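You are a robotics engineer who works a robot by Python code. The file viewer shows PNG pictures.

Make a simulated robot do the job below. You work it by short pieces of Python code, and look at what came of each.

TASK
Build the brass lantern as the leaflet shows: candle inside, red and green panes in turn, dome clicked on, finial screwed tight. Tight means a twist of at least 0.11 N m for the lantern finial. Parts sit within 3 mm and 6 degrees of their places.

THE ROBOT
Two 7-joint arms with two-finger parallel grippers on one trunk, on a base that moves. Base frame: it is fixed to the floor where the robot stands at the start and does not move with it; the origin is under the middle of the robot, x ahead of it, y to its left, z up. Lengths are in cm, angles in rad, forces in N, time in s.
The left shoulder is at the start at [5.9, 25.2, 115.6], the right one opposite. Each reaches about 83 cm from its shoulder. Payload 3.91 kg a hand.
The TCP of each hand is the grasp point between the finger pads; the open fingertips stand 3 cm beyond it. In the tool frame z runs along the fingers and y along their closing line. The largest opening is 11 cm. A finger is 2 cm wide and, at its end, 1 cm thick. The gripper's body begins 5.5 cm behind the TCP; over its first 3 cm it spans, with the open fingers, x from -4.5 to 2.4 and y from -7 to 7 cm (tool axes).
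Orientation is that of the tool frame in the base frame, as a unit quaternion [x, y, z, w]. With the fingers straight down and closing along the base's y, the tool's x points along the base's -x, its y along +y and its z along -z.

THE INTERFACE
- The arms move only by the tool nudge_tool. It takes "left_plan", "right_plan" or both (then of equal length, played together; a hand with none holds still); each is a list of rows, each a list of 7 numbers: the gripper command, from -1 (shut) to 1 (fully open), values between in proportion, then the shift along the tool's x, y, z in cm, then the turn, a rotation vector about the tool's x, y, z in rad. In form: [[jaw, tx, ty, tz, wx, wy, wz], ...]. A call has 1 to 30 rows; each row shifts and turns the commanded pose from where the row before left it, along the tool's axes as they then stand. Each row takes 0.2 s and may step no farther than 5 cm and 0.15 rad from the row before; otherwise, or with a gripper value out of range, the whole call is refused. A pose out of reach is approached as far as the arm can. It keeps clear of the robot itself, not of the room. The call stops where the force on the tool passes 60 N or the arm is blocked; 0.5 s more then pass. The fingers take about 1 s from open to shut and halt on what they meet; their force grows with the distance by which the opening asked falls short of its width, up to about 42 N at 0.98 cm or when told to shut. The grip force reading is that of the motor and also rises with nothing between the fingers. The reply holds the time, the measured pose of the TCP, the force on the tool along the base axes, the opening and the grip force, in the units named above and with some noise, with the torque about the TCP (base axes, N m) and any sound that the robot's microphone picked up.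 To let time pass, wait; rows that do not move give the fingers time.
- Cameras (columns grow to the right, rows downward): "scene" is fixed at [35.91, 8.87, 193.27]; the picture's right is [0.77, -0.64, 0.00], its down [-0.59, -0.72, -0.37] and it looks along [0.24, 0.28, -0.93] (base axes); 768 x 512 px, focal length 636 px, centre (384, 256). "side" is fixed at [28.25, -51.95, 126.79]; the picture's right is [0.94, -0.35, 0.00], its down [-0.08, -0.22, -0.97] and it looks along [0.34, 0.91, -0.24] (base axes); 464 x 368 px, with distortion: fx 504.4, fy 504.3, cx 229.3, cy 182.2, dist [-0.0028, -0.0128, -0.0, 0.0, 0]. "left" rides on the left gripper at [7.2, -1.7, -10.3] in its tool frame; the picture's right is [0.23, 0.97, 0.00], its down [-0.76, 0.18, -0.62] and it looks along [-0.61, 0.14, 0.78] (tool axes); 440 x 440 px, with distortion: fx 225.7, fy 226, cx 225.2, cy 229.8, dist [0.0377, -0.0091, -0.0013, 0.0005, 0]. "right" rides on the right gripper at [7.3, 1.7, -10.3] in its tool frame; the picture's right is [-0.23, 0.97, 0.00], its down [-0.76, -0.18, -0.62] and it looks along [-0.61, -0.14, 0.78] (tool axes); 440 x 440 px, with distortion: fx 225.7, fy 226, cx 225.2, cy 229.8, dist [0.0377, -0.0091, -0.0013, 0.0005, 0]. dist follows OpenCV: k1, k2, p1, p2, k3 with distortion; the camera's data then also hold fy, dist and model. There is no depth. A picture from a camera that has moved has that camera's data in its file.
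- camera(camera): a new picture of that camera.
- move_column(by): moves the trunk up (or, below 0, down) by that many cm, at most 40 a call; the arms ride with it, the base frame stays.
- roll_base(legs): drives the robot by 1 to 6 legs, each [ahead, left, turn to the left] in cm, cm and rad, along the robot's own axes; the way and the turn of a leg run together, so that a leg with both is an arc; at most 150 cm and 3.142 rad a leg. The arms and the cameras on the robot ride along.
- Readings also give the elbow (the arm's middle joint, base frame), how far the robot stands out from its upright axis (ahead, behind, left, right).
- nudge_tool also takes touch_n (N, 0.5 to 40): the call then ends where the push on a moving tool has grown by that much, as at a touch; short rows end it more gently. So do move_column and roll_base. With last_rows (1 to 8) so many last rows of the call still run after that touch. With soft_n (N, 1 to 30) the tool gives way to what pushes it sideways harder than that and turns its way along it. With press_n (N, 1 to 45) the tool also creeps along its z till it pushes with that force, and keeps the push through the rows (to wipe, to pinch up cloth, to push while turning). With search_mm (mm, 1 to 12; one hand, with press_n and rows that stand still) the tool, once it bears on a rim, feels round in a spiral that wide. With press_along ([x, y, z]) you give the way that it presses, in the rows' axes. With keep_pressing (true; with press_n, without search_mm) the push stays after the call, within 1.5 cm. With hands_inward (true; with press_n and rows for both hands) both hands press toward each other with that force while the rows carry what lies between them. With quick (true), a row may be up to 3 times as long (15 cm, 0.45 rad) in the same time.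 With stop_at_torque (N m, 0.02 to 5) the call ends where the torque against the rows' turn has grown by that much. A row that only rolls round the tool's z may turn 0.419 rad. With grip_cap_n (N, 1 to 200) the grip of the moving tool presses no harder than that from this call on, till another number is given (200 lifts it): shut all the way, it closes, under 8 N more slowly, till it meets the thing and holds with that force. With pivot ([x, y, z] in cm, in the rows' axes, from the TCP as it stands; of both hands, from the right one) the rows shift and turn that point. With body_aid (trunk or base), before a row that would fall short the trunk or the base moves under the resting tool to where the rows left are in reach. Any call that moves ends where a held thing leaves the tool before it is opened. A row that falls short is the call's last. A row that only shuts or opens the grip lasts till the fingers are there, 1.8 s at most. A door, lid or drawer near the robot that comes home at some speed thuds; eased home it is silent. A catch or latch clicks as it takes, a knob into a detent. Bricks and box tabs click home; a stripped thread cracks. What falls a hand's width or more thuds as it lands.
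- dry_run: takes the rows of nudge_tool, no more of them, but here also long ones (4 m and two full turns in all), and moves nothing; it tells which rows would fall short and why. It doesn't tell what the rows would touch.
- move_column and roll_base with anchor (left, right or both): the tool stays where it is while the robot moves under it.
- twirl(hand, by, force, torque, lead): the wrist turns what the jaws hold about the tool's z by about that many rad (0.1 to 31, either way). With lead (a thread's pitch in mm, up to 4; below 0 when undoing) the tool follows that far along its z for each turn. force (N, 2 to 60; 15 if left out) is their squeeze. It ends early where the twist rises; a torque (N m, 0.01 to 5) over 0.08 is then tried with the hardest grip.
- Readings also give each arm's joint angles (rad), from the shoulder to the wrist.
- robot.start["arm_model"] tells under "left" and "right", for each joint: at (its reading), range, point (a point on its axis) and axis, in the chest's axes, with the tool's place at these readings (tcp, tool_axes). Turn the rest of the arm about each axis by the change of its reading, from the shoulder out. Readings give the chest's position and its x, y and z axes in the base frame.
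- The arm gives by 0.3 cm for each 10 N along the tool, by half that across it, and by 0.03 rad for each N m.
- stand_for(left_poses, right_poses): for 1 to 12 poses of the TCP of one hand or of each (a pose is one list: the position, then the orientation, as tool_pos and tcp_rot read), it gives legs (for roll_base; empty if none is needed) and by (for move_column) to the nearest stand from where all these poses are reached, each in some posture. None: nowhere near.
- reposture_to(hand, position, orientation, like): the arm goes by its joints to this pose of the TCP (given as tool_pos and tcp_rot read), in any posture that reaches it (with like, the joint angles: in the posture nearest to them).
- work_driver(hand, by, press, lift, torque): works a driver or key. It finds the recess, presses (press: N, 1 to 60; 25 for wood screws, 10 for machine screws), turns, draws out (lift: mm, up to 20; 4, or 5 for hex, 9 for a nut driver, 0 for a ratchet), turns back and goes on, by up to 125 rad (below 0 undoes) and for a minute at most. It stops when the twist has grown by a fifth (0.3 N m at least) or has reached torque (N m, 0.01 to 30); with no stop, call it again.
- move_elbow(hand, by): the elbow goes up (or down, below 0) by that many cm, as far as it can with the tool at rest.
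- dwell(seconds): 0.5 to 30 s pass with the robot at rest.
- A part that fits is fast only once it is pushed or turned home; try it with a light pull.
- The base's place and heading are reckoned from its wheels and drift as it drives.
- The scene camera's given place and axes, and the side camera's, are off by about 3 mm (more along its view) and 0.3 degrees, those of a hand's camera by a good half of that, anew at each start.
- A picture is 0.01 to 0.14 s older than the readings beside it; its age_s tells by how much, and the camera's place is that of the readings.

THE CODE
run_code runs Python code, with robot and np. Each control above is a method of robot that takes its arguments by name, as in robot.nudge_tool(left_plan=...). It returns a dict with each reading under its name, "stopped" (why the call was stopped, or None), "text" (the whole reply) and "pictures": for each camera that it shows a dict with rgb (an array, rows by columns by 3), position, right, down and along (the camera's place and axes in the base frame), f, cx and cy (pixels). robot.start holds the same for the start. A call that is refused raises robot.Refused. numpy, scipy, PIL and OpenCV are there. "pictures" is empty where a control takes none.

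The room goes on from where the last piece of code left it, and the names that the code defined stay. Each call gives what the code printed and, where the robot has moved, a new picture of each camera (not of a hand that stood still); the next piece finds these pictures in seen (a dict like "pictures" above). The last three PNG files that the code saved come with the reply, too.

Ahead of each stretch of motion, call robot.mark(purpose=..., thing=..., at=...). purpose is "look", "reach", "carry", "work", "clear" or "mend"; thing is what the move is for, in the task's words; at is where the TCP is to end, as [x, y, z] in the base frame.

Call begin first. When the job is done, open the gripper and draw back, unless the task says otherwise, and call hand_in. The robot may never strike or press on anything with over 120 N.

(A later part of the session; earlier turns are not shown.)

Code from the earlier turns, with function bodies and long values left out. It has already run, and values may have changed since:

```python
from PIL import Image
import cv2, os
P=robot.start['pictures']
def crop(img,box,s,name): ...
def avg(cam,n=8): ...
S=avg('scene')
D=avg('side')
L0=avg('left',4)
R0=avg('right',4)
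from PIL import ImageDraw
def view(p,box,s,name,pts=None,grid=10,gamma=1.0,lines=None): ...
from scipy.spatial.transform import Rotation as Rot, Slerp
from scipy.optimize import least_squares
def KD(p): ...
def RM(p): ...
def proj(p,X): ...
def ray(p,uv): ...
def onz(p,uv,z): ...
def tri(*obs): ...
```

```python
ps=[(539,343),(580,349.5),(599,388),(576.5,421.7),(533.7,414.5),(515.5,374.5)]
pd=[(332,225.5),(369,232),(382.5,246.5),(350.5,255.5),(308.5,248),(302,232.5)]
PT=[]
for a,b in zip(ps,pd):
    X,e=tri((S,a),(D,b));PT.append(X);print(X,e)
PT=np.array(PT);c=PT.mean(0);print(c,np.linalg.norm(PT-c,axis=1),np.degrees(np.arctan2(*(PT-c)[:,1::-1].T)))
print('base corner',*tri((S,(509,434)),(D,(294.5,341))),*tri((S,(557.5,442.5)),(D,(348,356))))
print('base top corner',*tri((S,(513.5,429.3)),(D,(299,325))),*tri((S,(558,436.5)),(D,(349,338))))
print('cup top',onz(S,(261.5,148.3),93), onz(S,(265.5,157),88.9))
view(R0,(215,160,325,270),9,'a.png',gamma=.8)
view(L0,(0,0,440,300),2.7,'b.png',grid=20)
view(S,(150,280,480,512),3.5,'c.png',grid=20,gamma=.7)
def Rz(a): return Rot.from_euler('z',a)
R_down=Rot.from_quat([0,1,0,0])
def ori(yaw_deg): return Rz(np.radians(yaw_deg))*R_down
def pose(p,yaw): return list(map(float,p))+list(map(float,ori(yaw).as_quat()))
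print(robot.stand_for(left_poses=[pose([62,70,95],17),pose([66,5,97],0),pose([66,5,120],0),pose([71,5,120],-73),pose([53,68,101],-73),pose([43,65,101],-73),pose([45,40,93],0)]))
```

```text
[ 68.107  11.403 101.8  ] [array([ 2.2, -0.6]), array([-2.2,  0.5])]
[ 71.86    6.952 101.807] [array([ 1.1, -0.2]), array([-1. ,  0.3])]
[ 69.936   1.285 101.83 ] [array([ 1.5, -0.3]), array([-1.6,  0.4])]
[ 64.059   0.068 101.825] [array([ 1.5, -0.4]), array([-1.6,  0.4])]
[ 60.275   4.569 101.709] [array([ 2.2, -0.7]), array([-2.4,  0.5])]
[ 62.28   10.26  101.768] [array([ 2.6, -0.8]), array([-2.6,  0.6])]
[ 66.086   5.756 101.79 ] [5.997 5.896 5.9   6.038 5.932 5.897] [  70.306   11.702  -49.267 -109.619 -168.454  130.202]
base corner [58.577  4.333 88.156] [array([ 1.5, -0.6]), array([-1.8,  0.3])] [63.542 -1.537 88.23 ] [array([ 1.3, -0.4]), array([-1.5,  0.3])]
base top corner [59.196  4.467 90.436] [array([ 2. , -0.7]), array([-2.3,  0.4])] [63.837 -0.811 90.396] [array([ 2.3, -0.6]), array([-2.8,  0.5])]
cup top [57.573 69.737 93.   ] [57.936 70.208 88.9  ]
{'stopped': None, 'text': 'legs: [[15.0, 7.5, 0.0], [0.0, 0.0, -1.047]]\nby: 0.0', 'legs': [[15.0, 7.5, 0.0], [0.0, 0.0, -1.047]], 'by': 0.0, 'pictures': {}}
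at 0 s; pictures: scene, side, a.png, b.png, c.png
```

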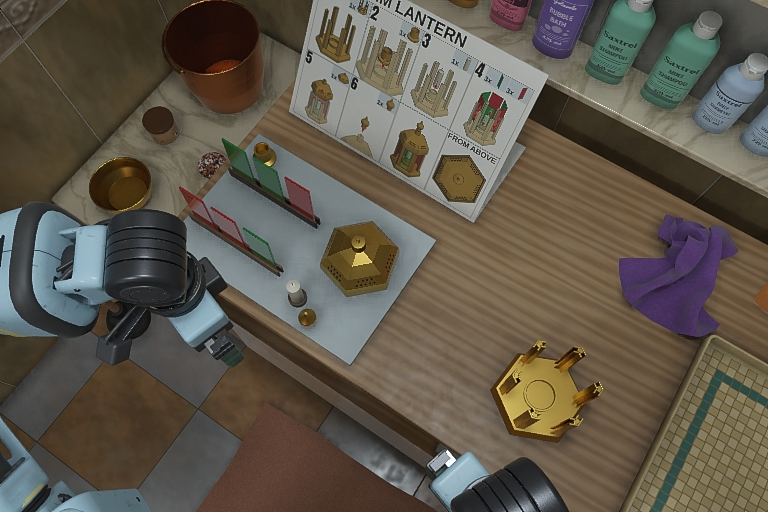

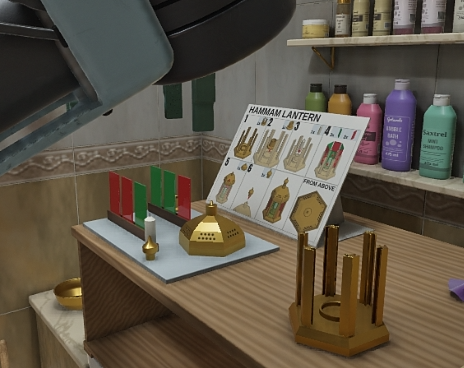

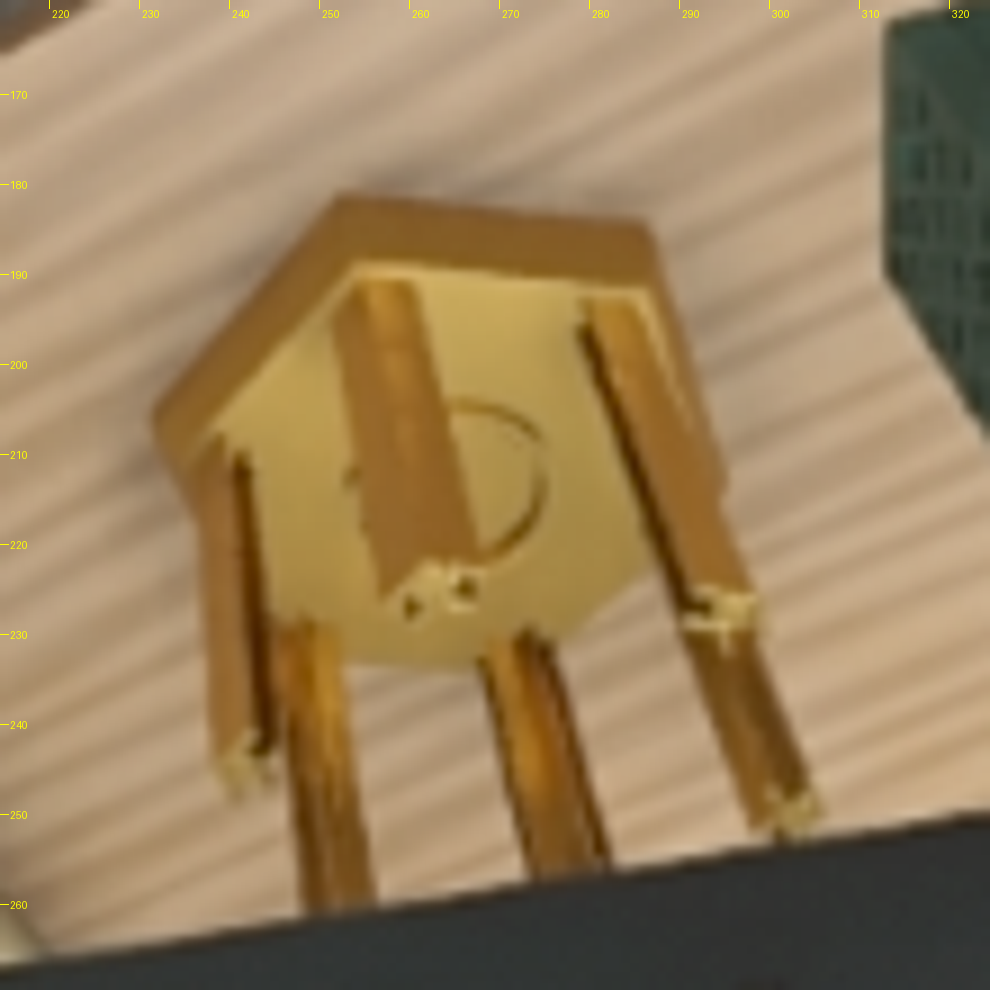

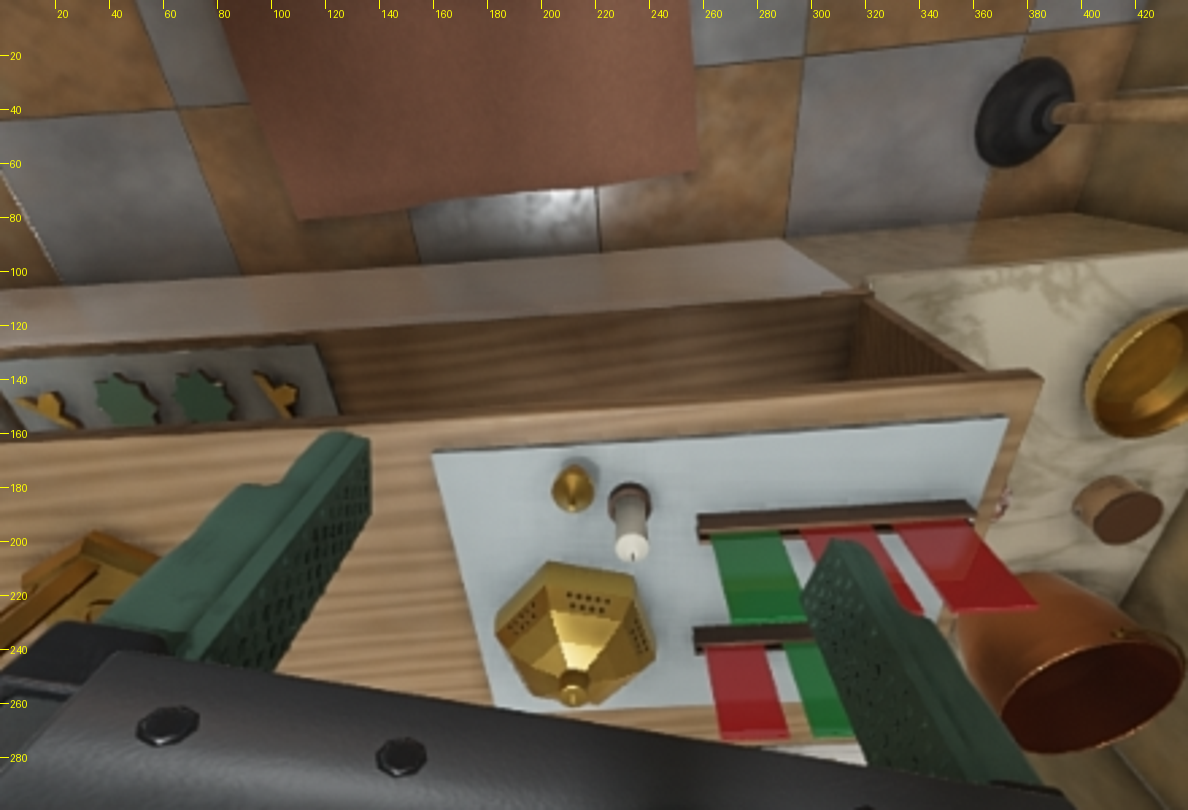

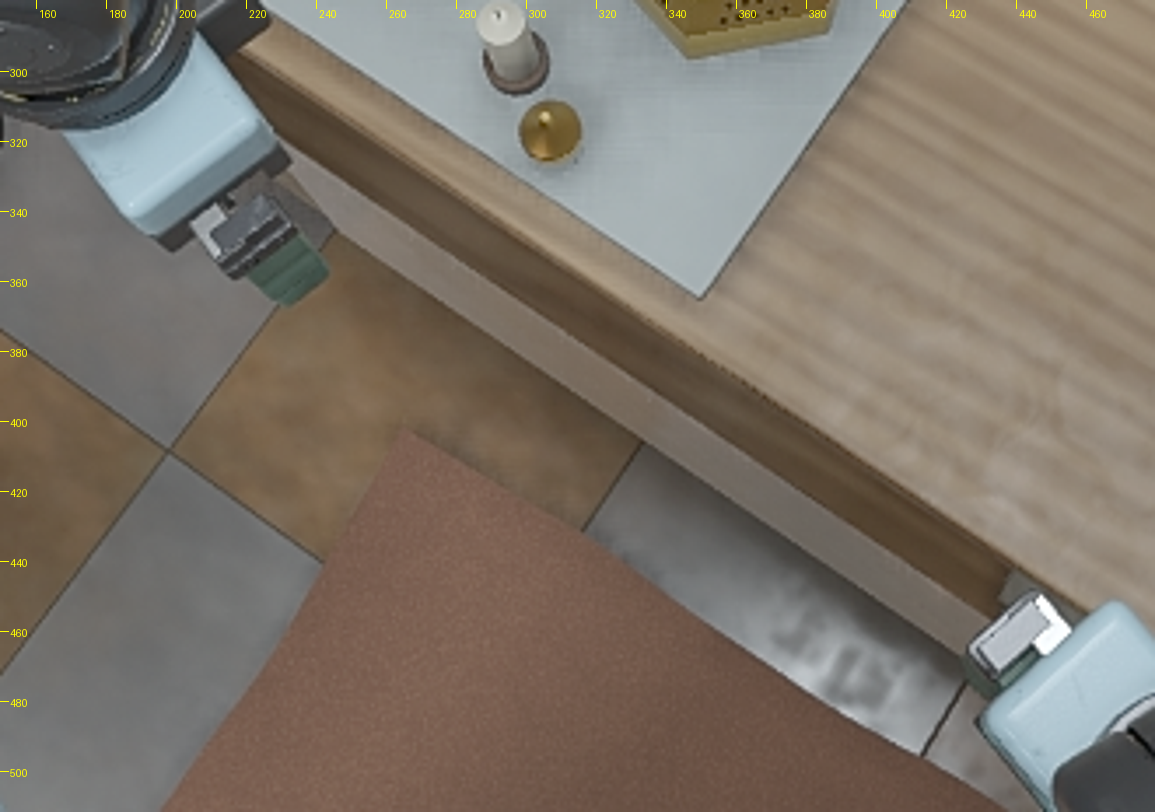

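```python
nrm=np.array([np.cos(np.radians(16.8)),np.sin(np.radians(16.8)),0])
for uv in [(245,347),(333,405.5),(425,475)]:
    X=onz(S,uv,0);print('floor',X,X@nrm)
for uv in [(222,297),(438,441)]:
    X=onz(S,uv,88.1);print('edge',X,X@nrm)
print('plunger',onz(L0,(378,42),0),'brush',onz(R0,(72,142),0),'toilet',onz(R0,(68,20),10),onz(R0,(30,40),40))
print('leaflet',tri((S,(548.5,74.5)),(D,(368.5,119.5))),tri((S,(474,222)),(D,(315,248))),tri((S,(289,111)),(D,(205.5,201.5))))
obs={
'matSE':{'S':(350,364.3),'D':(166,279.5),'L':(159.5,167.3),'R':(393.5,78.5)},
'matSW':{'D':(83,221.5),'L':(372.7,154.3)},
'matNE':{'S':(435.5,240),'D':(279,246.5),'R':(404,202.5)},
'stud':{'S':(357.5,239.5),'D':(211,200),'L':(211.7,259.3)},
'candle':{'S':(292.7,285.7),'D':(149.3,218.5),'L':(233.5,202.3)},
'finial':{'S':(305,312),'D':(149,235),'L':(211.5,188.3)},
'r1a':{'S':(179,186.6),'D':(109,170.5),'L':(384,223.5)},
'g1b':{'S':(267.3,243.2),'D':(145,184.5),'L':(270.3,230)},
'g2a':{'S':(221.7,138),'D':(150.3,164.8)},
'r2b':{'S':(308.7,191.2),'D':(190,178.3),'L':(266.7,273)},
'bc5':{'S':(509,434),'D':(294.5,341),'R':(252,181)},
'bc4':{'S':(557.5,442.5),'D':(348,356),'R':(231.3,205)},
'bt5':{'S':(513.5,429.3),'D':(299,325),'R':(254,188.7)},
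'p1':{'S':ps[0],'D':pd[0],'R':(302.3,250)},
'p2':{'S':ps[1],'D':pd[1]},
'p3':{'S':ps[2],'D':pd[2]},
'p4':{'S':ps[3],'D':pd[3],'R':(240.5,244.5)},
'p5':{'S':ps[4],'D':pd[4],'R':(262.7,224.3)},
'p6':{'S':ps[5],'D':pd[5],'R':(296,227.3)},
}
def adj(p,d):
    q=dict(p);M=RM(p)@Rot.from_rotvec(d[3:6]).as_matrix().T
    q['position']=p['position']+d[:3];q['right'],q['down'],q['along']=M;return q
C0={'S':S,'D':D,'L':L0,'R':R0};names=list(obs)
X0=np.array([tri(*[(C0[k],v) for k,v in obs[n].items()])[0] for n in names])
def res(x):
    cs={k:adj(C0[k],x[6*i:6*i+6]) for i,k in enumerate(C0)};X=x[24:].reshape(-1,3);r=[]
    for n,Xi in zip(names,X):
        for k,v in obs[n].items(): r+=list((proj(cs[k],Xi)[0]-v)/.4)
    for i,k in enumerate(C0):
        s=1 if k in 'SD' else .6
        r+=list(x[6*i:6*i+3]/(.3*s))+list(x[6*i+3:6*i+6]/(.005*s))
    return np.array(r)
sol=least_squares(res,np.r_[np.zeros(24),X0.ravel()],loss='soft_l1')
print(sol.x[:24].reshape(4,6));cs={k:adj(C0[k],sol.x[6*i:6*i+6]) for i,k in enumerate(C0)}
for n,Xi in zip(names,sol.x[24:].reshape(-1,3)): print(n,Xi,[(k,(proj(cs[k],Xi)[0]-v).round(1)) for k,v in obs[n].items()])
dS,dD=sol.x[:6].copy(),sol.x[6:12].copy()
```

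```text
floor [32.346 71.705  0.   ] 51.69040033519956
floor [42.339 40.281  0.   ] 52.17430014674716
floor [50.599  7.873  0.   ] 50.71484102013135
edge [35.99  52.857 88.1  ] 49.73086084560778
edge [48.871 10.875 88.1  ] 49.92875336954147
plunger [ 10.654 102.007   0.   ] brush [ 57.667 -90.319   0.   ] toilet [ 15.019 -54.641  10.   ] [ 21.565 -54.793  40.   ]
leaflet (array([ 94.193,  39.806, 113.804]), [array([ 0.6, -0.2]), array([-0.4,  0.1])]) (array([79.671, 35.472, 87.806]), [array([ 1.1, -0.4]), array([-1. ,  0.2])]) (array([68.127, 75.979, 88.195]), [array([ 2.2, -1. ]), array([-1.7,  0.2])])
[[ 0.435 -0.106 -0.293  0.001 -0.003 -0.001]
 [ 0.048 -0.05   0.183 -0.002 -0.001  0.002]
 [-0.045  0.14   0.009  0.001 -0.001 -0.   ]
 [-0.066 -0.06   0.01  -0.001  0.    -0.   ]]
matSE [46.365 29.342 88.639] [('S', array([-0.4, -0. ])), ('D', array([-0.1,  0. ])), ('L', array([-0.,  0.])), ('R', array([-0.1,  0.2]))]
matSW [35.091 67.44  88.768] [('D', array([-0.4,  0.1])), ('L', array([-0. ,  0.2]))]
matNE [72.149 37.005 88.619] [('S', array([0.3, 0. ])), ('D', array([-0.2,  0.1])), ('R', array([0.2, 0. ]))]
stud [59.097 42.491 98.437] [('S', array([0.1, 0.1])), ('D', array([-0.3,  0.3])), ('L', array([0. , 0.9]))]
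candle [46.617 43.917 95.493] [('S', array([0., 0.])), ('D', array([ 0.1, -0. ])), ('L', array([ 0. , -0.1]))]
finial [45.665 39.665 93.616] [('S', array([0.2, 0.1])), ('D', array([ 0.3, -0.3])), ('L', array([ 0.2, -0.6]))]
r1a [ 42.002  67.624 100.703] [('S', array([-0.1,  0. ])), ('D', array([ 0.2, -0.1])), ('L', array([ 0. , -0.1]))]
g1b [ 47.184  50.173 100.976] [('S', array([-0.1, -0.1])), ('D', array([ 0.1, -0. ])), ('L', array([-0.1, -0.1]))]
g2a [ 52.585  70.848 100.674] [('S', array([-0.1,  0.1])), ('D', array([ 0.3, -0. ]))]
r2b [ 57.823  53.414 100.709] [('S', array([ 0.2, -0. ])), ('D', array([-0.2, -0. ])), ('L', array([ 0.1, -0. ]))]
bc5 [58.981  4.41  88.132] [('S', array([-0.1,  0. ])), ('D', array([ 0.3, -0.1])), ('R', array([-0. , -0.3]))]
bc4 [63.957 -1.401 88.167] [('S', array([-0.5, -0.1])), ('D', array([ 0.2, -0.1])), ('R', array([-0.6,  0. ]))]
bt5 [59.604  4.529 90.44 ] [('S', array([ 0.5, -0.1])), ('D', array([-0.1, -0. ])), ('R', array([ 0. , -0.5]))]
p1 [ 68.431  11.41  101.884] [('S', array([0.6, 0.1])), ('D', array([-0.3,  0.2])), ('R', array([0.6, 0. ]))]
p2 [ 72.204   7.025 101.882] [('S', array([-0.6,  0.1])), ('D', array([ 0.7, -0.1]))]
p3 [ 70.286   1.373 101.906] [('S', array([-0.1,  0. ])), ('D', array([ 0.1, -0. ]))]
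p4 [ 64.396   0.144 101.882] [('S', array([-0.2,  0.3])), ('D', array([0.2, 0. ])), ('R', array([0.3, 0.2]))]
p5 [ 60.635   4.688 101.753] [('S', array([ 0.2, -0.4])), ('D', array([-0.5,  0. ])), ('R', array([-0.4, -0. ]))]
p6 [ 62.582  10.337 101.839] [('S', array([ 0.5, -0.2])), ('D', array([-0.9,  0.1])), ('R', array([-0.1, -0. ]))]
at 0 s; pictures: none, as the robot has not moved
```

```python
Sc,Dc=cs['S'],cs['D']
for u in range(0,441,55): print(u,onz(L0,(u,0),0),onz(L0,(u,0),25),onz(R0,(u,0),0),onz(R0,(u,0),25))
AM=robot.start['arm_model']
def fk(q,hand='left'):
    m=AM[hand];R=np.eye(3);t=np.zeros(3);pts=[];ax=[]
    for i in range(7):
        p=np.array(m['point'][i]);a=np.array(m['axis'][i]);pts.append(R@p+t);ax.append(R@a)
        Ri=Rot.from_rotvec(a/np.linalg.norm(a)*(q[i]-m['at'][i])).as_matrix()
        t=t+R@(p-Ri@p);R=R@Ri
    return R@np.array(m['tcp'])+t,R@np.array(m['tool_axes']).T,np.array(pts),np.array(ax)
CH0=np.array(robot.start['chest axes']).T
def chest(x,y,h): return np.array([x,y,0])+Rz(h).apply([3.91,0,116.41]),Rz(h).as_matrix()@CH0
def ik(p,R,q0,ch,hand='left',w=.3):
    cp,cR=ch;pl=cR.T@(np.array(p)-cp);Rl=cR.T@R.as_matrix();rg=np.array(AM[hand]['range']);q=np.array(q0,float)
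    for it in range(80):
        t,Rm,pts,ax=fk(q,hand);e=np.r_[pl-t,20*Rot.from_matrix(Rl@Rm.T).as_rotvec()]
        if np.linalg.norm(e)<.02:break
        J=np.r_[np.cross(ax,t-pts).T,20*ax.T]
        dq=J.T@np.linalg.solve(J@J.T+2*np.eye(6),e)
        lock=((q<=rg[:,0]+.031)&(dq<0))|((q>=rg[:,1]-.031)&(dq>0))
        if lock.any(): J[:,lock]=0;dq=J.T@np.linalg.solve(J@J.T+2*np.eye(6),e)
        q=np.clip(q+dq*min(1,.3/np.abs(dq).max()),rg[:,0]+.03,rg[:,1]-.03)
    return q,np.linalg.norm(e),cp+cR@pts[3]
tv=np.array([-nrm[1],nrm[0],0])
qL=robot.start['left_joint angles']
print(fk(qL)[:2])
seq=[('cup',[58.2,70.2,96],17),('lantern',[66.4,5.8,110],0),('lant low',[66.4,5.8,97],0),('candle',[46.6,43.9,96],0),('pane',[53.3,68.5,101],-73),('pane up',[53.3,68.5,114],-73),('slot',[71.3,4.1,115],-109),('slot',[67.3,.7,115],10),('pane',[53.3,68.5,101],107)]
for n0,t0,h in [(16,-6,16.8),(19,-6,16.8),(16,-6,0),(14,-3,-10)]:
    b=n0*nrm+t0*tv;ch=chest(b[0],b[1],np.radians(h));print(n0,t0,h,b);q=qL
    for n,p,y in seq:
        q,e,el=ik(p,ori(y),q,ch);print('  ',n,q.round(2),round(e,2),el.round(0))
```

```text
0 [ 33.966 -53.234   0.   ] [ 32.452 -35.829  25.   ] [  2.113 -82.456   0.   ] [  8.466 -66.27   25.   ]
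55 [ 28.804 -31.944   0.   ] [ 28.281 -18.626  25.   ] [  6.99  -60.641   0.   ] [ 12.429 -48.548  25.   ]
110 [ 23.592 -10.65    0.   ] [24.07 -1.42 25.  ] [ 11.827 -38.782   0.   ] [ 16.358 -30.79   25.   ]
165 [18.415 10.727  0.   ] [19.886 15.853 25.   ] [ 16.738 -16.845   0.   ] [ 20.348 -12.968  25.   ]
220 [13.34  32.181  0.   ] [15.786 33.189 25.   ] [21.782  5.136  0.   ] [24.445  4.889 25.   ]
275 [ 8.406 53.66   0.   ] [11.799 50.544 25.   ] [26.97  27.093  0.   ] [28.661 22.727 25.   ]
330 [ 3.611 75.095  0.   ] [ 7.924 67.865 25.   ] [32.271 48.967  0.   ] [32.967 40.497 25.   ]
385 [-1.095 96.445  0.   ] [ 4.122 85.116 25.   ] [37.619 70.738  0.   ] [37.312 58.184 25.   ]
440 [ -5.81  117.726   0.   ] [  0.312 102.312  25.   ] [42.932 92.469  0.   ] [41.628 75.838 25.   ]
(array([25.027, 39.064, 15.507]), array([[-0.907, -0.001,  0.421],
       [-0.002,  1.   , -0.002],
       [-0.421, -0.002, -0.907]]))
16 -6 16.8 [17.051 -1.119  0.   ]
   cup [-0.86  2.41  0.65  0.65  2.3  -1.33 -0.27] 0.02 [ 34.  52. 120.]
   lantern [-1.07  2.54  1.84  1.86  1.61 -1.42  1.24] 18.08 [ 37.  48. 124.]
   lant low [-1.12  2.54  1.84  1.91  1.38 -1.41  1.21] 21.32 [ 38.  49. 122.]
   candle [-1.12  1.89  1.54  2.11  1.56 -1.55  0.57] 0.0 [ 19.  58. 116.]
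   pane [-1.05  2.07  1.57  1.06  1.57 -1.66 -1.57] 0.0 [ 25.  57. 117.]
   pane up [-0.81  2.19  1.6   0.87  1.52 -1.92 -1.66] 0.01 [ 28.  55. 123.]
   slot [-0.87  2.54  1.71  1.61  1.71 -1.4  -0.59] 26.57 [ 35.  48. 129.]
   slot [-0.83  2.54  1.71  1.71  1.73 -1.37  1.6 ] 26.97 [ 35.  48. 130.]
   pane [-0.98  2.07  1.46  1.06  1.62 -1.63  1.57] 0.0 [ 25.  57. 118.]
19 -6 16.8 [19.923 -0.252  0.   ]
   cup [-0.72  2.3   0.59  0.92  2.22 -1.26 -0.17] 0.0 [ 33.  55. 123.]
   lantern [-0.64  2.54  1.35  1.84  1.89 -1.15  1.32] 19.77 [ 40.  49. 123.]
   lant low [-0.89  2.54  1.35  1.9   1.62 -1.15  1.38] 20.02 [ 41.  50. 116.]
   candle [-0.81  1.84  1.19  2.22  1.6  -1.47  0.6 ] 0.01 [ 20.  59. 118.]
   pane [-0.82  1.98  1.23  1.23  1.7  -1.57 -1.52] 0.01 [ 24.  58. 120.]
   pane up [-0.62  2.08  1.29  1.06  1.7  -1.85 -1.58] 0.0 [ 26.  57. 124.]
   slot [-0.67  2.54  1.46  1.67  1.88 -1.24 -0.59] 25.35 [ 40.  49. 123.]
   slot [-0.62  2.54  1.46  1.77  1.9  -1.2   1.6 ] 25.99 [ 40.  49. 124.]
   pane [-0.72  1.99  1.09  1.23  1.76 -1.53  1.61] 0.0 [ 24.  58. 121.]
16 -6 0 [17.051 -1.119  0.   ]
   cup [-0.27  1.87  0.27  1.07  2.   -1.3  -0.12] 0.0 [ 32.  56. 122.]
   lantern [-0.91  2.54  1.68  1.73  1.77 -1.63  1.33] 7.89 [ 49.  41. 128.]
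   lant low [-1.12  2.54  1.85  1.87  1.43 -1.61  1.28] 5.16 [ 52.  41. 116.]
   candle [-1.12  1.36  1.54  2.33  1.56 -1.56  0.54] 0.0 [ 19.  57. 115.]
   pane [-1.07  1.54  1.64  1.33  1.54 -1.71 -1.55] 0.01 [ 25.  57. 116.]
   pane up [ 0.01  1.71  0.81  1.17  1.54 -1.98 -1.6 ] 0.0 [ 27.  57. 121.]
   slot [-0.95  2.54  1.84  1.65  1.71 -1.64 -0.67] 10.32 [ 50.  41. 127.]
   slot [-0.67  2.54  1.48  1.67  1.93 -1.45  1.53] 13.26 [ 51.  41. 123.]
   pane [-0.61  1.54  1.2   1.33  1.52 -1.72  1.59] 0.0 [ 25.  57. 116.]
14 -3 -10 [14.27   1.174  0.   ]
   cup [ 1.01  1.72 -0.8   1.18  1.77 -1.42 -0.03] 0.0 [ 30.  58. 119.]
   lantern [ 2.03  0.49 -1.21  1.63  1.62 -1.95  1.33] 0.0 [ 57.  33. 118.]
   lant low [ 1.82  0.55 -1.31  1.72  1.44 -1.75  1.32] 0.0 [ 56.  34. 111.]
   candle [ 1.61  2.01 -1.31  2.39  1.61 -1.38  0.57] 0.0 [ 20.  58. 121.]
   pane [ 1.65  1.86 -1.22  1.42  1.67 -1.6  -1.52] 0.01 [ 24.  58. 119.]
   pane up [ 1.39  1.79 -0.58  1.27  1.58 -1.98 -1.55] 0.02 [ 27.  58. 121.]
   slot [ 2.17  0.36 -1.26  1.3   1.63 -1.97 -0.76] 0.01 [ 57.  29. 122.]
   slot [ 2.21  0.33 -1.3   1.41  1.72 -1.93  1.47] 0.02 [ 57.  28. 123.]
   pane [ 1.95  1.83 -1.4   1.42  1.57 -1.69  1.63] 0.0 [ 24.  58. 116.]
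at 0 s; pictures: none, as the robot has not moved
```

```python
st=dict(robot.start)
def cur(h='left'): return np.array(st[h+'_tool_pos'],float),Rot.from_quat(st[h+'_tcp_rot'])
def torows(poses,jaws,p,R):
    rows=[]
    for (p1,R1),j in zip(poses,jaws):
        rows.append([float(j)]+list(map(float,R.inv().apply(np.array(p1)-p)))+list(map(float,(R.inv()*R1).as_rotvec())));p,R=np.array(p1),R1
    return rows
seqA=[([58.2,70.2,112],17),([58.2,70.2,96],17),([58.2,70.2,112],17),([66.4,5.8,112],-19),([66.4,5.8,97],-19),([66.4,5.8,108],-19),([46.6,43.9,108],-73),([46.6,43.9,97],-73),([46.6,43.9,112],-73),([66.4,5.8,115],-79),([45.6,39.7,110],-73),([45.6,39.7,93],-73)]
seqB=[([53.3,68.5,110],-73),([53.3,68.5,101],-73),([53.3,68.5,115],-73),([71.3,4.1,116],-109),([71.3,4.1,102],-109),([71.3,4.1,108],-109),([42.7,65,108],-73),([42.7,65,101],-73),([42.7,65,115],-73),([67.3,.7,116],10),([67.3,.7,102],10),([62.5,2.4,116],-49)]
def emu(seq,b,h):
    Rb=Rz(np.radians(h));poses=[(Rb.inv().apply(np.array(p)-[b[0],b[1],0]),Rb.inv()*ori(y)) for p,y in seq]
    return robot.dry_run(left_plan=torows(poses,[0]*len(poses),*cur()))['text']
for h,sn,stt in [(-10,29,17),(-35,29,17),(-50,29,17),(-60,29,17)]:
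    b=sn*nrm+stt*tv-Rz(np.radians(h)).apply([5.7,25.2,0])
    print(h,b);print(emu(seqA,b,h));print(emu(seqB,b,h))
```

```text
-10 [12.859  0.829  0.   ]
left hand would fall short: row 4, 5, 6, 10 (row 4: joint 2 at its end (1 is at the shoulder); short by 2.3 cm and 0.017 rad; another posture of the arm reaches the last pose; with body_aid the robot looks for a place from which the rows are in reach)
left hand would fall short: row 4, 5, 6, 7, 9, 10, 11, 12 (row 4: joint 2 at its end (1 is at the shoulder); short by 7.1 cm and 0.07 rad; the last pose is in reach with the trunk moved by -5.0 cm; with body_aid the robot looks for a place from which the rows are in reach)
-35 [3.725 7.283 0.   ]
every row is in reach
every row is in reach
-50 [-0.119 12.825  0.   ]
left hand would fall short: row 10, 11 (row 10: joint 1, 6 at its end (1 is at the shoulder); short by 28.7 cm and 0.07 rad; another posture of the arm reaches the last pose; with body_aid the robot looks for a place from which the rows are in reach)
left hand would fall short: row 9, 10, 11 (row 9: joint 1, 6 at its end (1 is at the shoulder); short by 3.1 cm and 0.0 rad; another posture of the arm reaches the last pose; with body_aid the robot looks for a place from which the rows are in reach)
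-60 [-1.825 16.993  0.   ]
left hand would fall short: row 4, 10, 11 (row 4: joint 6 at its end (1 is at the shoulder); short by 8.4 cm and 0.087 rad; another posture of the arm reaches the last pose; with body_aid the robot looks for a place from which the rows are in reach)
left hand would fall short: row 1, 2, 3, 4, 7, 8, 9, 10 (row 1: joint 2, 6 at its end (1 is at the shoulder); short by 24.9 cm and 0.087 rad; another posture of the arm reaches the last pose; with body_aid the robot looks for a place from which the rows are in reach)
at 0 s; pictures: scene, side
```

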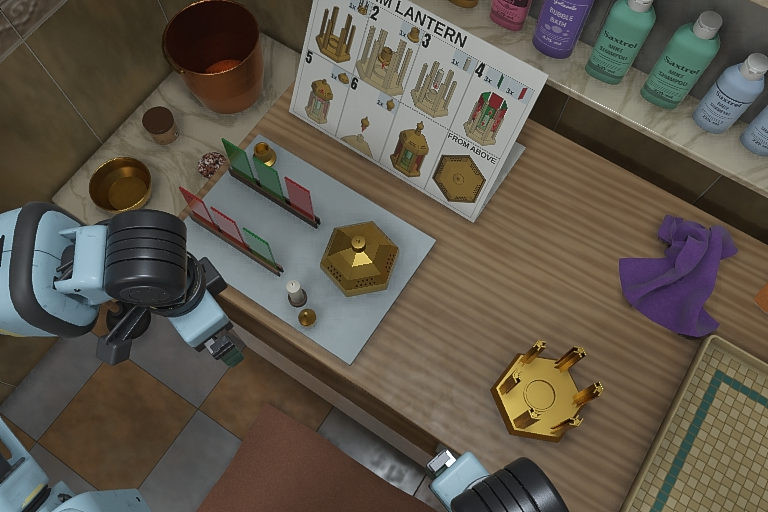

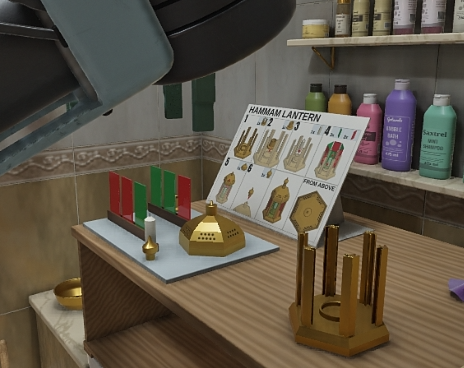

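```python
def emu(seq,b,h,dz=0):
    Rb=Rz(np.radians(h));poses=[(Rb.inv().apply(np.array(p)-[b[0],b[1],dz]),Rb.inv()*ori(y)) for p,y in seq]
    return robot.dry_run(left_plan=torows(poses,[0]*len(poses),*cur()))['text'][:130]
seqC=[([59,42.5,108],-40),([59,42.5,98],-40),([59,42.5,118],-40),([66.4,5.8,119],-79),([66.4,5.8,112],-79),([66.4,5.8,119],-79),([45.6,39.7,110],-0),([45.6,39.7,93],0),([45.6,39.7,108],0),([66.4,5.8,120],0),([66.4,5.8,115],40),([66.4,5.8,115],-60),([66.4,5.8,115],-160)]
for dz in (0,6):
  for h,sn,stt in [(-28,29,17),(-35,29,17),(-42,29,17),(-35,27,18),(-35,31,16)]:
    b=sn*nrm+stt*tv-Rz(np.radians(h)).apply([5.7,25.2,0])
    print(dz,h,sn,b)
    for s in (seqA,seqB,seqC):print('    ',emu(s,b,h,dz))
```

```text
0 -28 29 [5.985 5.082 0.   ]
     left hand would fall short: row 10 (row 10: joint 1, 6 at its end (1 is at the shoulder); short by 31.1 cm and 0.087 rad; another 
     left hand would fall short: row 9, 10 (row 9: joint 1, 6 at its end (1 is at the shoulder); short by 3.0 cm and 0.0 rad; another p
     every row is in reach
0 -35 29 [3.725 7.283 0.   ]
     every row is in reach
     every row is in reach
     every row is in reach
0 -42 29 [1.751 9.743 0.   ]
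     every row is in reach
     left hand would fall short: row 9, 10, 11 (row 9: joint 1, 6 at its end (1 is at the shoulder); short by 3.0 cm and 0.0 rad; anoth
     every row is in reach
0 -35 27 [1.522 7.662 0.   ]
     every row is in reach
     left hand would fall short: row 9, 10, 11 (row 9: joint 1, 6 at its end (1 is at the shoulder); short by 3.1 cm and 0.0 rad; anoth
     every row is in reach
0 -35 31 [5.929 6.904 0.   ]
     every row is in reach
     left hand would fall short: row 9, 10 (row 9: joint 1, 6 at its end (1 is at the shoulder); short by 3.0 cm and 0.0 rad; another p
     every row is in reach
6 -28 29 [5.985 5.082 0.   ]
     every row is in reach
     every row is in reach
     every row is in reach
6 -35 29 [3.725 7.283 0.   ]
     every row is in reach
     every row is in reach
     every row is in reach
6 -42 29 [1.751 9.743 0.   ]
     every row is in reach
     left hand would fall short: row 7, 8, 9, 10 (row 7: joint 2, 6 at its end (1 is at the shoulder); short by 7.9 cm and 0.087 rad; a
     every row is in reach
6 -35 27 [1.522 7.662 0.   ]
     every row is in reach
     every row is in reach
     every row is in reach
6 -35 31 [5.929 6.904 0.   ]
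     every row is in reach
     left hand would fall short: row 7, 8, 9 (row 7: joint 2, 6 at its end (1 is at the shoulder); short by 1.1 cm and 0.017 rad; anoth
     every row is in reach
at 0 s; pictures: scene, side
```

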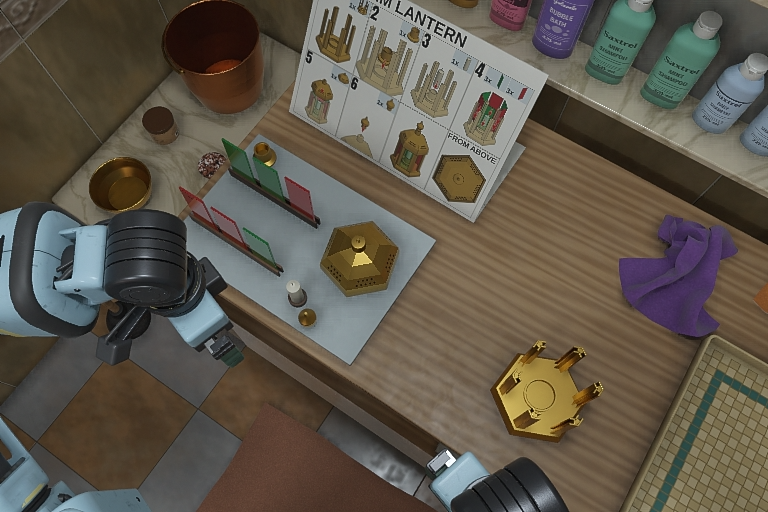

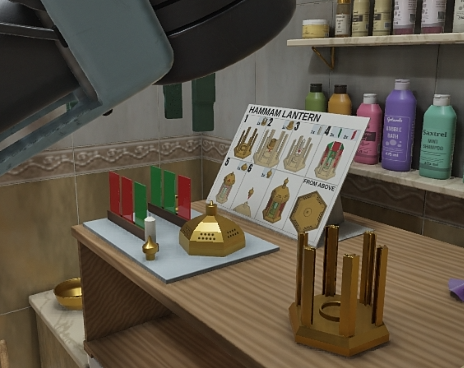

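```python
def upd(r,show=True):
    global st
    for k,v in r.items():
        if k!='pictures': st[k]=v
    if show:
        p,R=cur();e=(R*R_down.inv())
        print('stop',r['stopped'],'| pos',p,'ypr',e.as_euler('ZYX',degrees=True).round(2),'F',st['left_contact_force'],'T',st['left_wrist_torque'],'open',st['left_opening'],'gf',st['left_grip_force'],'q',st['left_joint angles'])
    return r
robot.mark(purpose='reach',thing='candle cup',at=[58.2,70.2,96])
r=upd(robot.move_column(by=7));print(r['text'])
cp=np.array(st['chest position']);cR=np.array(st['chest axes']).T
x,y,h0=st['robot x, y, heading']
sh=Rz(-h0).apply(cp+cR@[2,25.2,0]-[x,y,0]);print('shoulder',sh)
h=np.radians(-32);b=27.5*nrm+17.5*tv-Rz(h).apply(sh);print(b)
d=Rz(-h0).apply([b[0]-x,b[1]-y,0])[:2];th=h-h0
V=np.array([[np.sin(th),-(1-np.cos(th))],[1-np.cos(th),np.sin(th)]])/th
leg=list(map(float,np.linalg.solve(V,d)))+[float(th)];print(leg)
if b@nrm<13:
    r=upd(robot.roll_base(legs=[leg]));print(r['text'])
```

```text
stop None | pos [ 33.47  39.14 126.83] ypr [0.11 0.11 0.  ] F [0.8, -0.1, 1.0] T [-0.02, 0.03, 0.0] open 11.01 gf 0.1 q [0.216, 2.155, 0.358, 1.967, 2.234, -1.613, 0.525]
t: 1.4
left_tool_pos: [33.47, 39.14, 126.83]
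left_tcp_rot: [-0.001, 1.0, 0.0, -0.001]
left_contact_force: [0.8, -0.1, 1.0]
left_wrist_torque: [-0.02, 0.03, 0.0]
left_opening: 11.01
left_grip_force: 0.1
left_joint angles: [0.216, 2.155, 0.358, 1.967, 2.234, -1.613, 0.525]
left_elbow: [5.81, 52.33, 142.61]
right_tool_pos: [43.34, 2.08, 129.59]
right_tcp_rot: [0.0, 1.0, 0.002, -0.001]
right_contact_force: [-0.4, 0.0, 0.7]
right_wrist_torque: [0.01, -0.01, -0.01]
right_opening: 11.0
right_grip_force: 0.1
right_joint angles: [2.14, 0.054, -1.236, 1.274, -1.33, 1.99, -1.813]
right_elbow: [33.65, -24.41, 135.44]
trunk travel left (down, up): [-48.8, 2.6]
robot x, y, heading: [0.21, 0.09, -0.003]
stands out: [47.8, 28.0, 60.5, 31.7]
chest position: [0.73, 0.05, 123.96]
chest axes: [[0.9723, -0.0001, -0.2337], [0.0001, 1.0, -0.0002], [0.2337, 0.0002, 0.9723]]
shoulder [  2.392  25.167 123.488]
[   5.903    4.626 -123.488]
[4.268430816937222, 6.01290065899191, -0.5555053606381855]
stop None | pos [ 54.09  21.09 127.07] ypr [-30.74  -0.11   0.03] F [0.9, 0.5, 0.4] T [0.0, -0.01, 0.0] open 11.01 gf 0.0 q [0.218, 2.155, 0.36, 1.967, 2.236, -1.613, 0.525]
t: 3.5
left_tool_pos: [54.09, 21.09, 127.07]
left_tcp_rot: [0.265, 0.964, 0.0, 0.001]
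left_contact_force: [0.9, 0.5, 0.4]
left_wrist_torque: [0.0, -0.01, 0.0]
left_opening: 11.01
left_grip_force: 0.0
left_joint angles: [0.218, 2.155, 0.36, 1.967, 2.236, -1.613, 0.525]
left_elbow: [37.14, 46.78, 142.86]
right_tool_pos: [43.61, -15.67, 129.88]
right_tcp_rot: [0.265, 0.964, 0.001, 0.002]
right_contact_force: [-0.5, 0.4, 0.3]
right_wrist_torque: [-0.03, -0.04, 0.0]
right_opening: 11.0
right_grip_force: 0.1
right_joint angles: [2.143, 0.054, -1.236, 1.274, -1.328, 1.99, -1.813]
right_elbow: [22.1, -33.24, 135.62]
trunk travel left (down, up): [-48.8, 2.6]
robot x, y, heading: [5.66, 4.82, -0.534]
stands out: [47.5, 28.0, 60.4, 31.8]
chest position: [5.98, 4.33, 124.08]
chest axes: [[0.8364, -0.4969, -0.2311], [0.5109, 0.8597, 0.0004], [0.1985, -0.1184, 0.9729]]
at 4 s; pictures: scene, right, left, side
```

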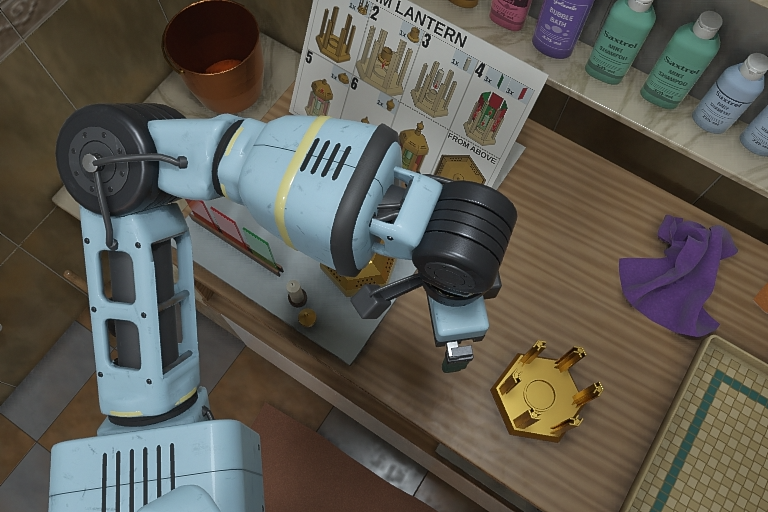

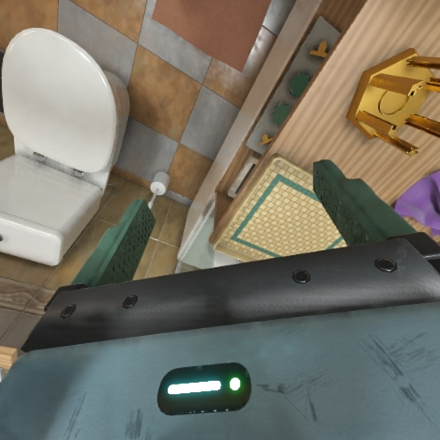

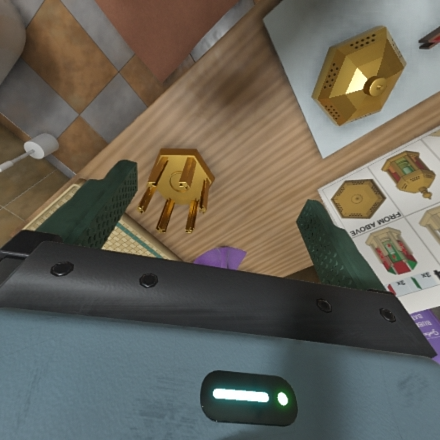

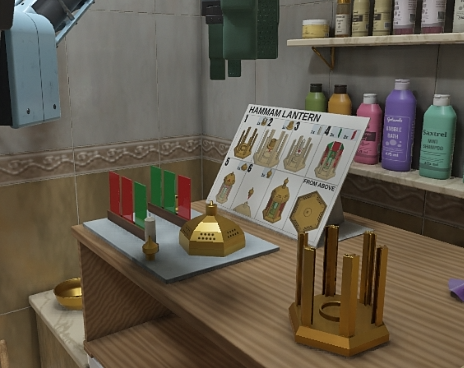

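```python
SN={}
def snap(name,cams=('left',),n=4):
    SN[name]={c:avg(c,n) for c in cams};SN[name]['st']=dict(st);return SN[name]
s=snap('s1',('left','right','side','scene'))
print({k:v for k,v in s['left'].items() if k!='rgb'})
XB=dict(zip(names,sol.x[24:].reshape(-1,3)))
view(s['left'],(120,0,440,250),4,'a.png',pts=proj(s['left'],[XB[n] for n in names]))
p,R=cur()
box=[p+R.apply(v) for v in [(1,5.5,3),(-1,5.5,3),(1,-5.5,3),(-1,-5.5,3),(2.4,-7,-5.5),(-4.5,-7,-5.5),(7.2,-1.7,-10.3)]]
view(s['side'],(170,0,300,100),8,'b.png',pts=proj(Dc,box),gamma=.6)
view(D,(160,180,200,220),20,'c.png',grid=5,pts=proj(Dc,[[58.2,70.2,z] for z in (88.7,92,93,94)]))
for z in (92.5,93,93.5):print(onz(Sc,(261.4,148.3),z))
print(onz(Sc,(264.3,156.5),89.0))
```

```text
{'position': array([ 46.98,  23.45, 137.32]), 'right': array([0.302, 0.953, 0.   ]), 'down': array([ 0.744, -0.236,  0.626]), 'along': array([ 0.597, -0.189, -0.78 ]), 'f': 225.7, 'cx': 225.2, 'cy': 229.8, 'fy': 226.0, 'dist': array([ 0.038, -0.009, -0.001,  0.001,  0.   ]), 'model': 'radial', 'age_s': 0.022}
[58.387 69.909 92.5  ]
[58.277 69.605 93.   ]
[58.168 69.301 93.5  ]
[58.536 70.244 89.   ]
at 4 s; pictures: a.png, b.png, c.png
```

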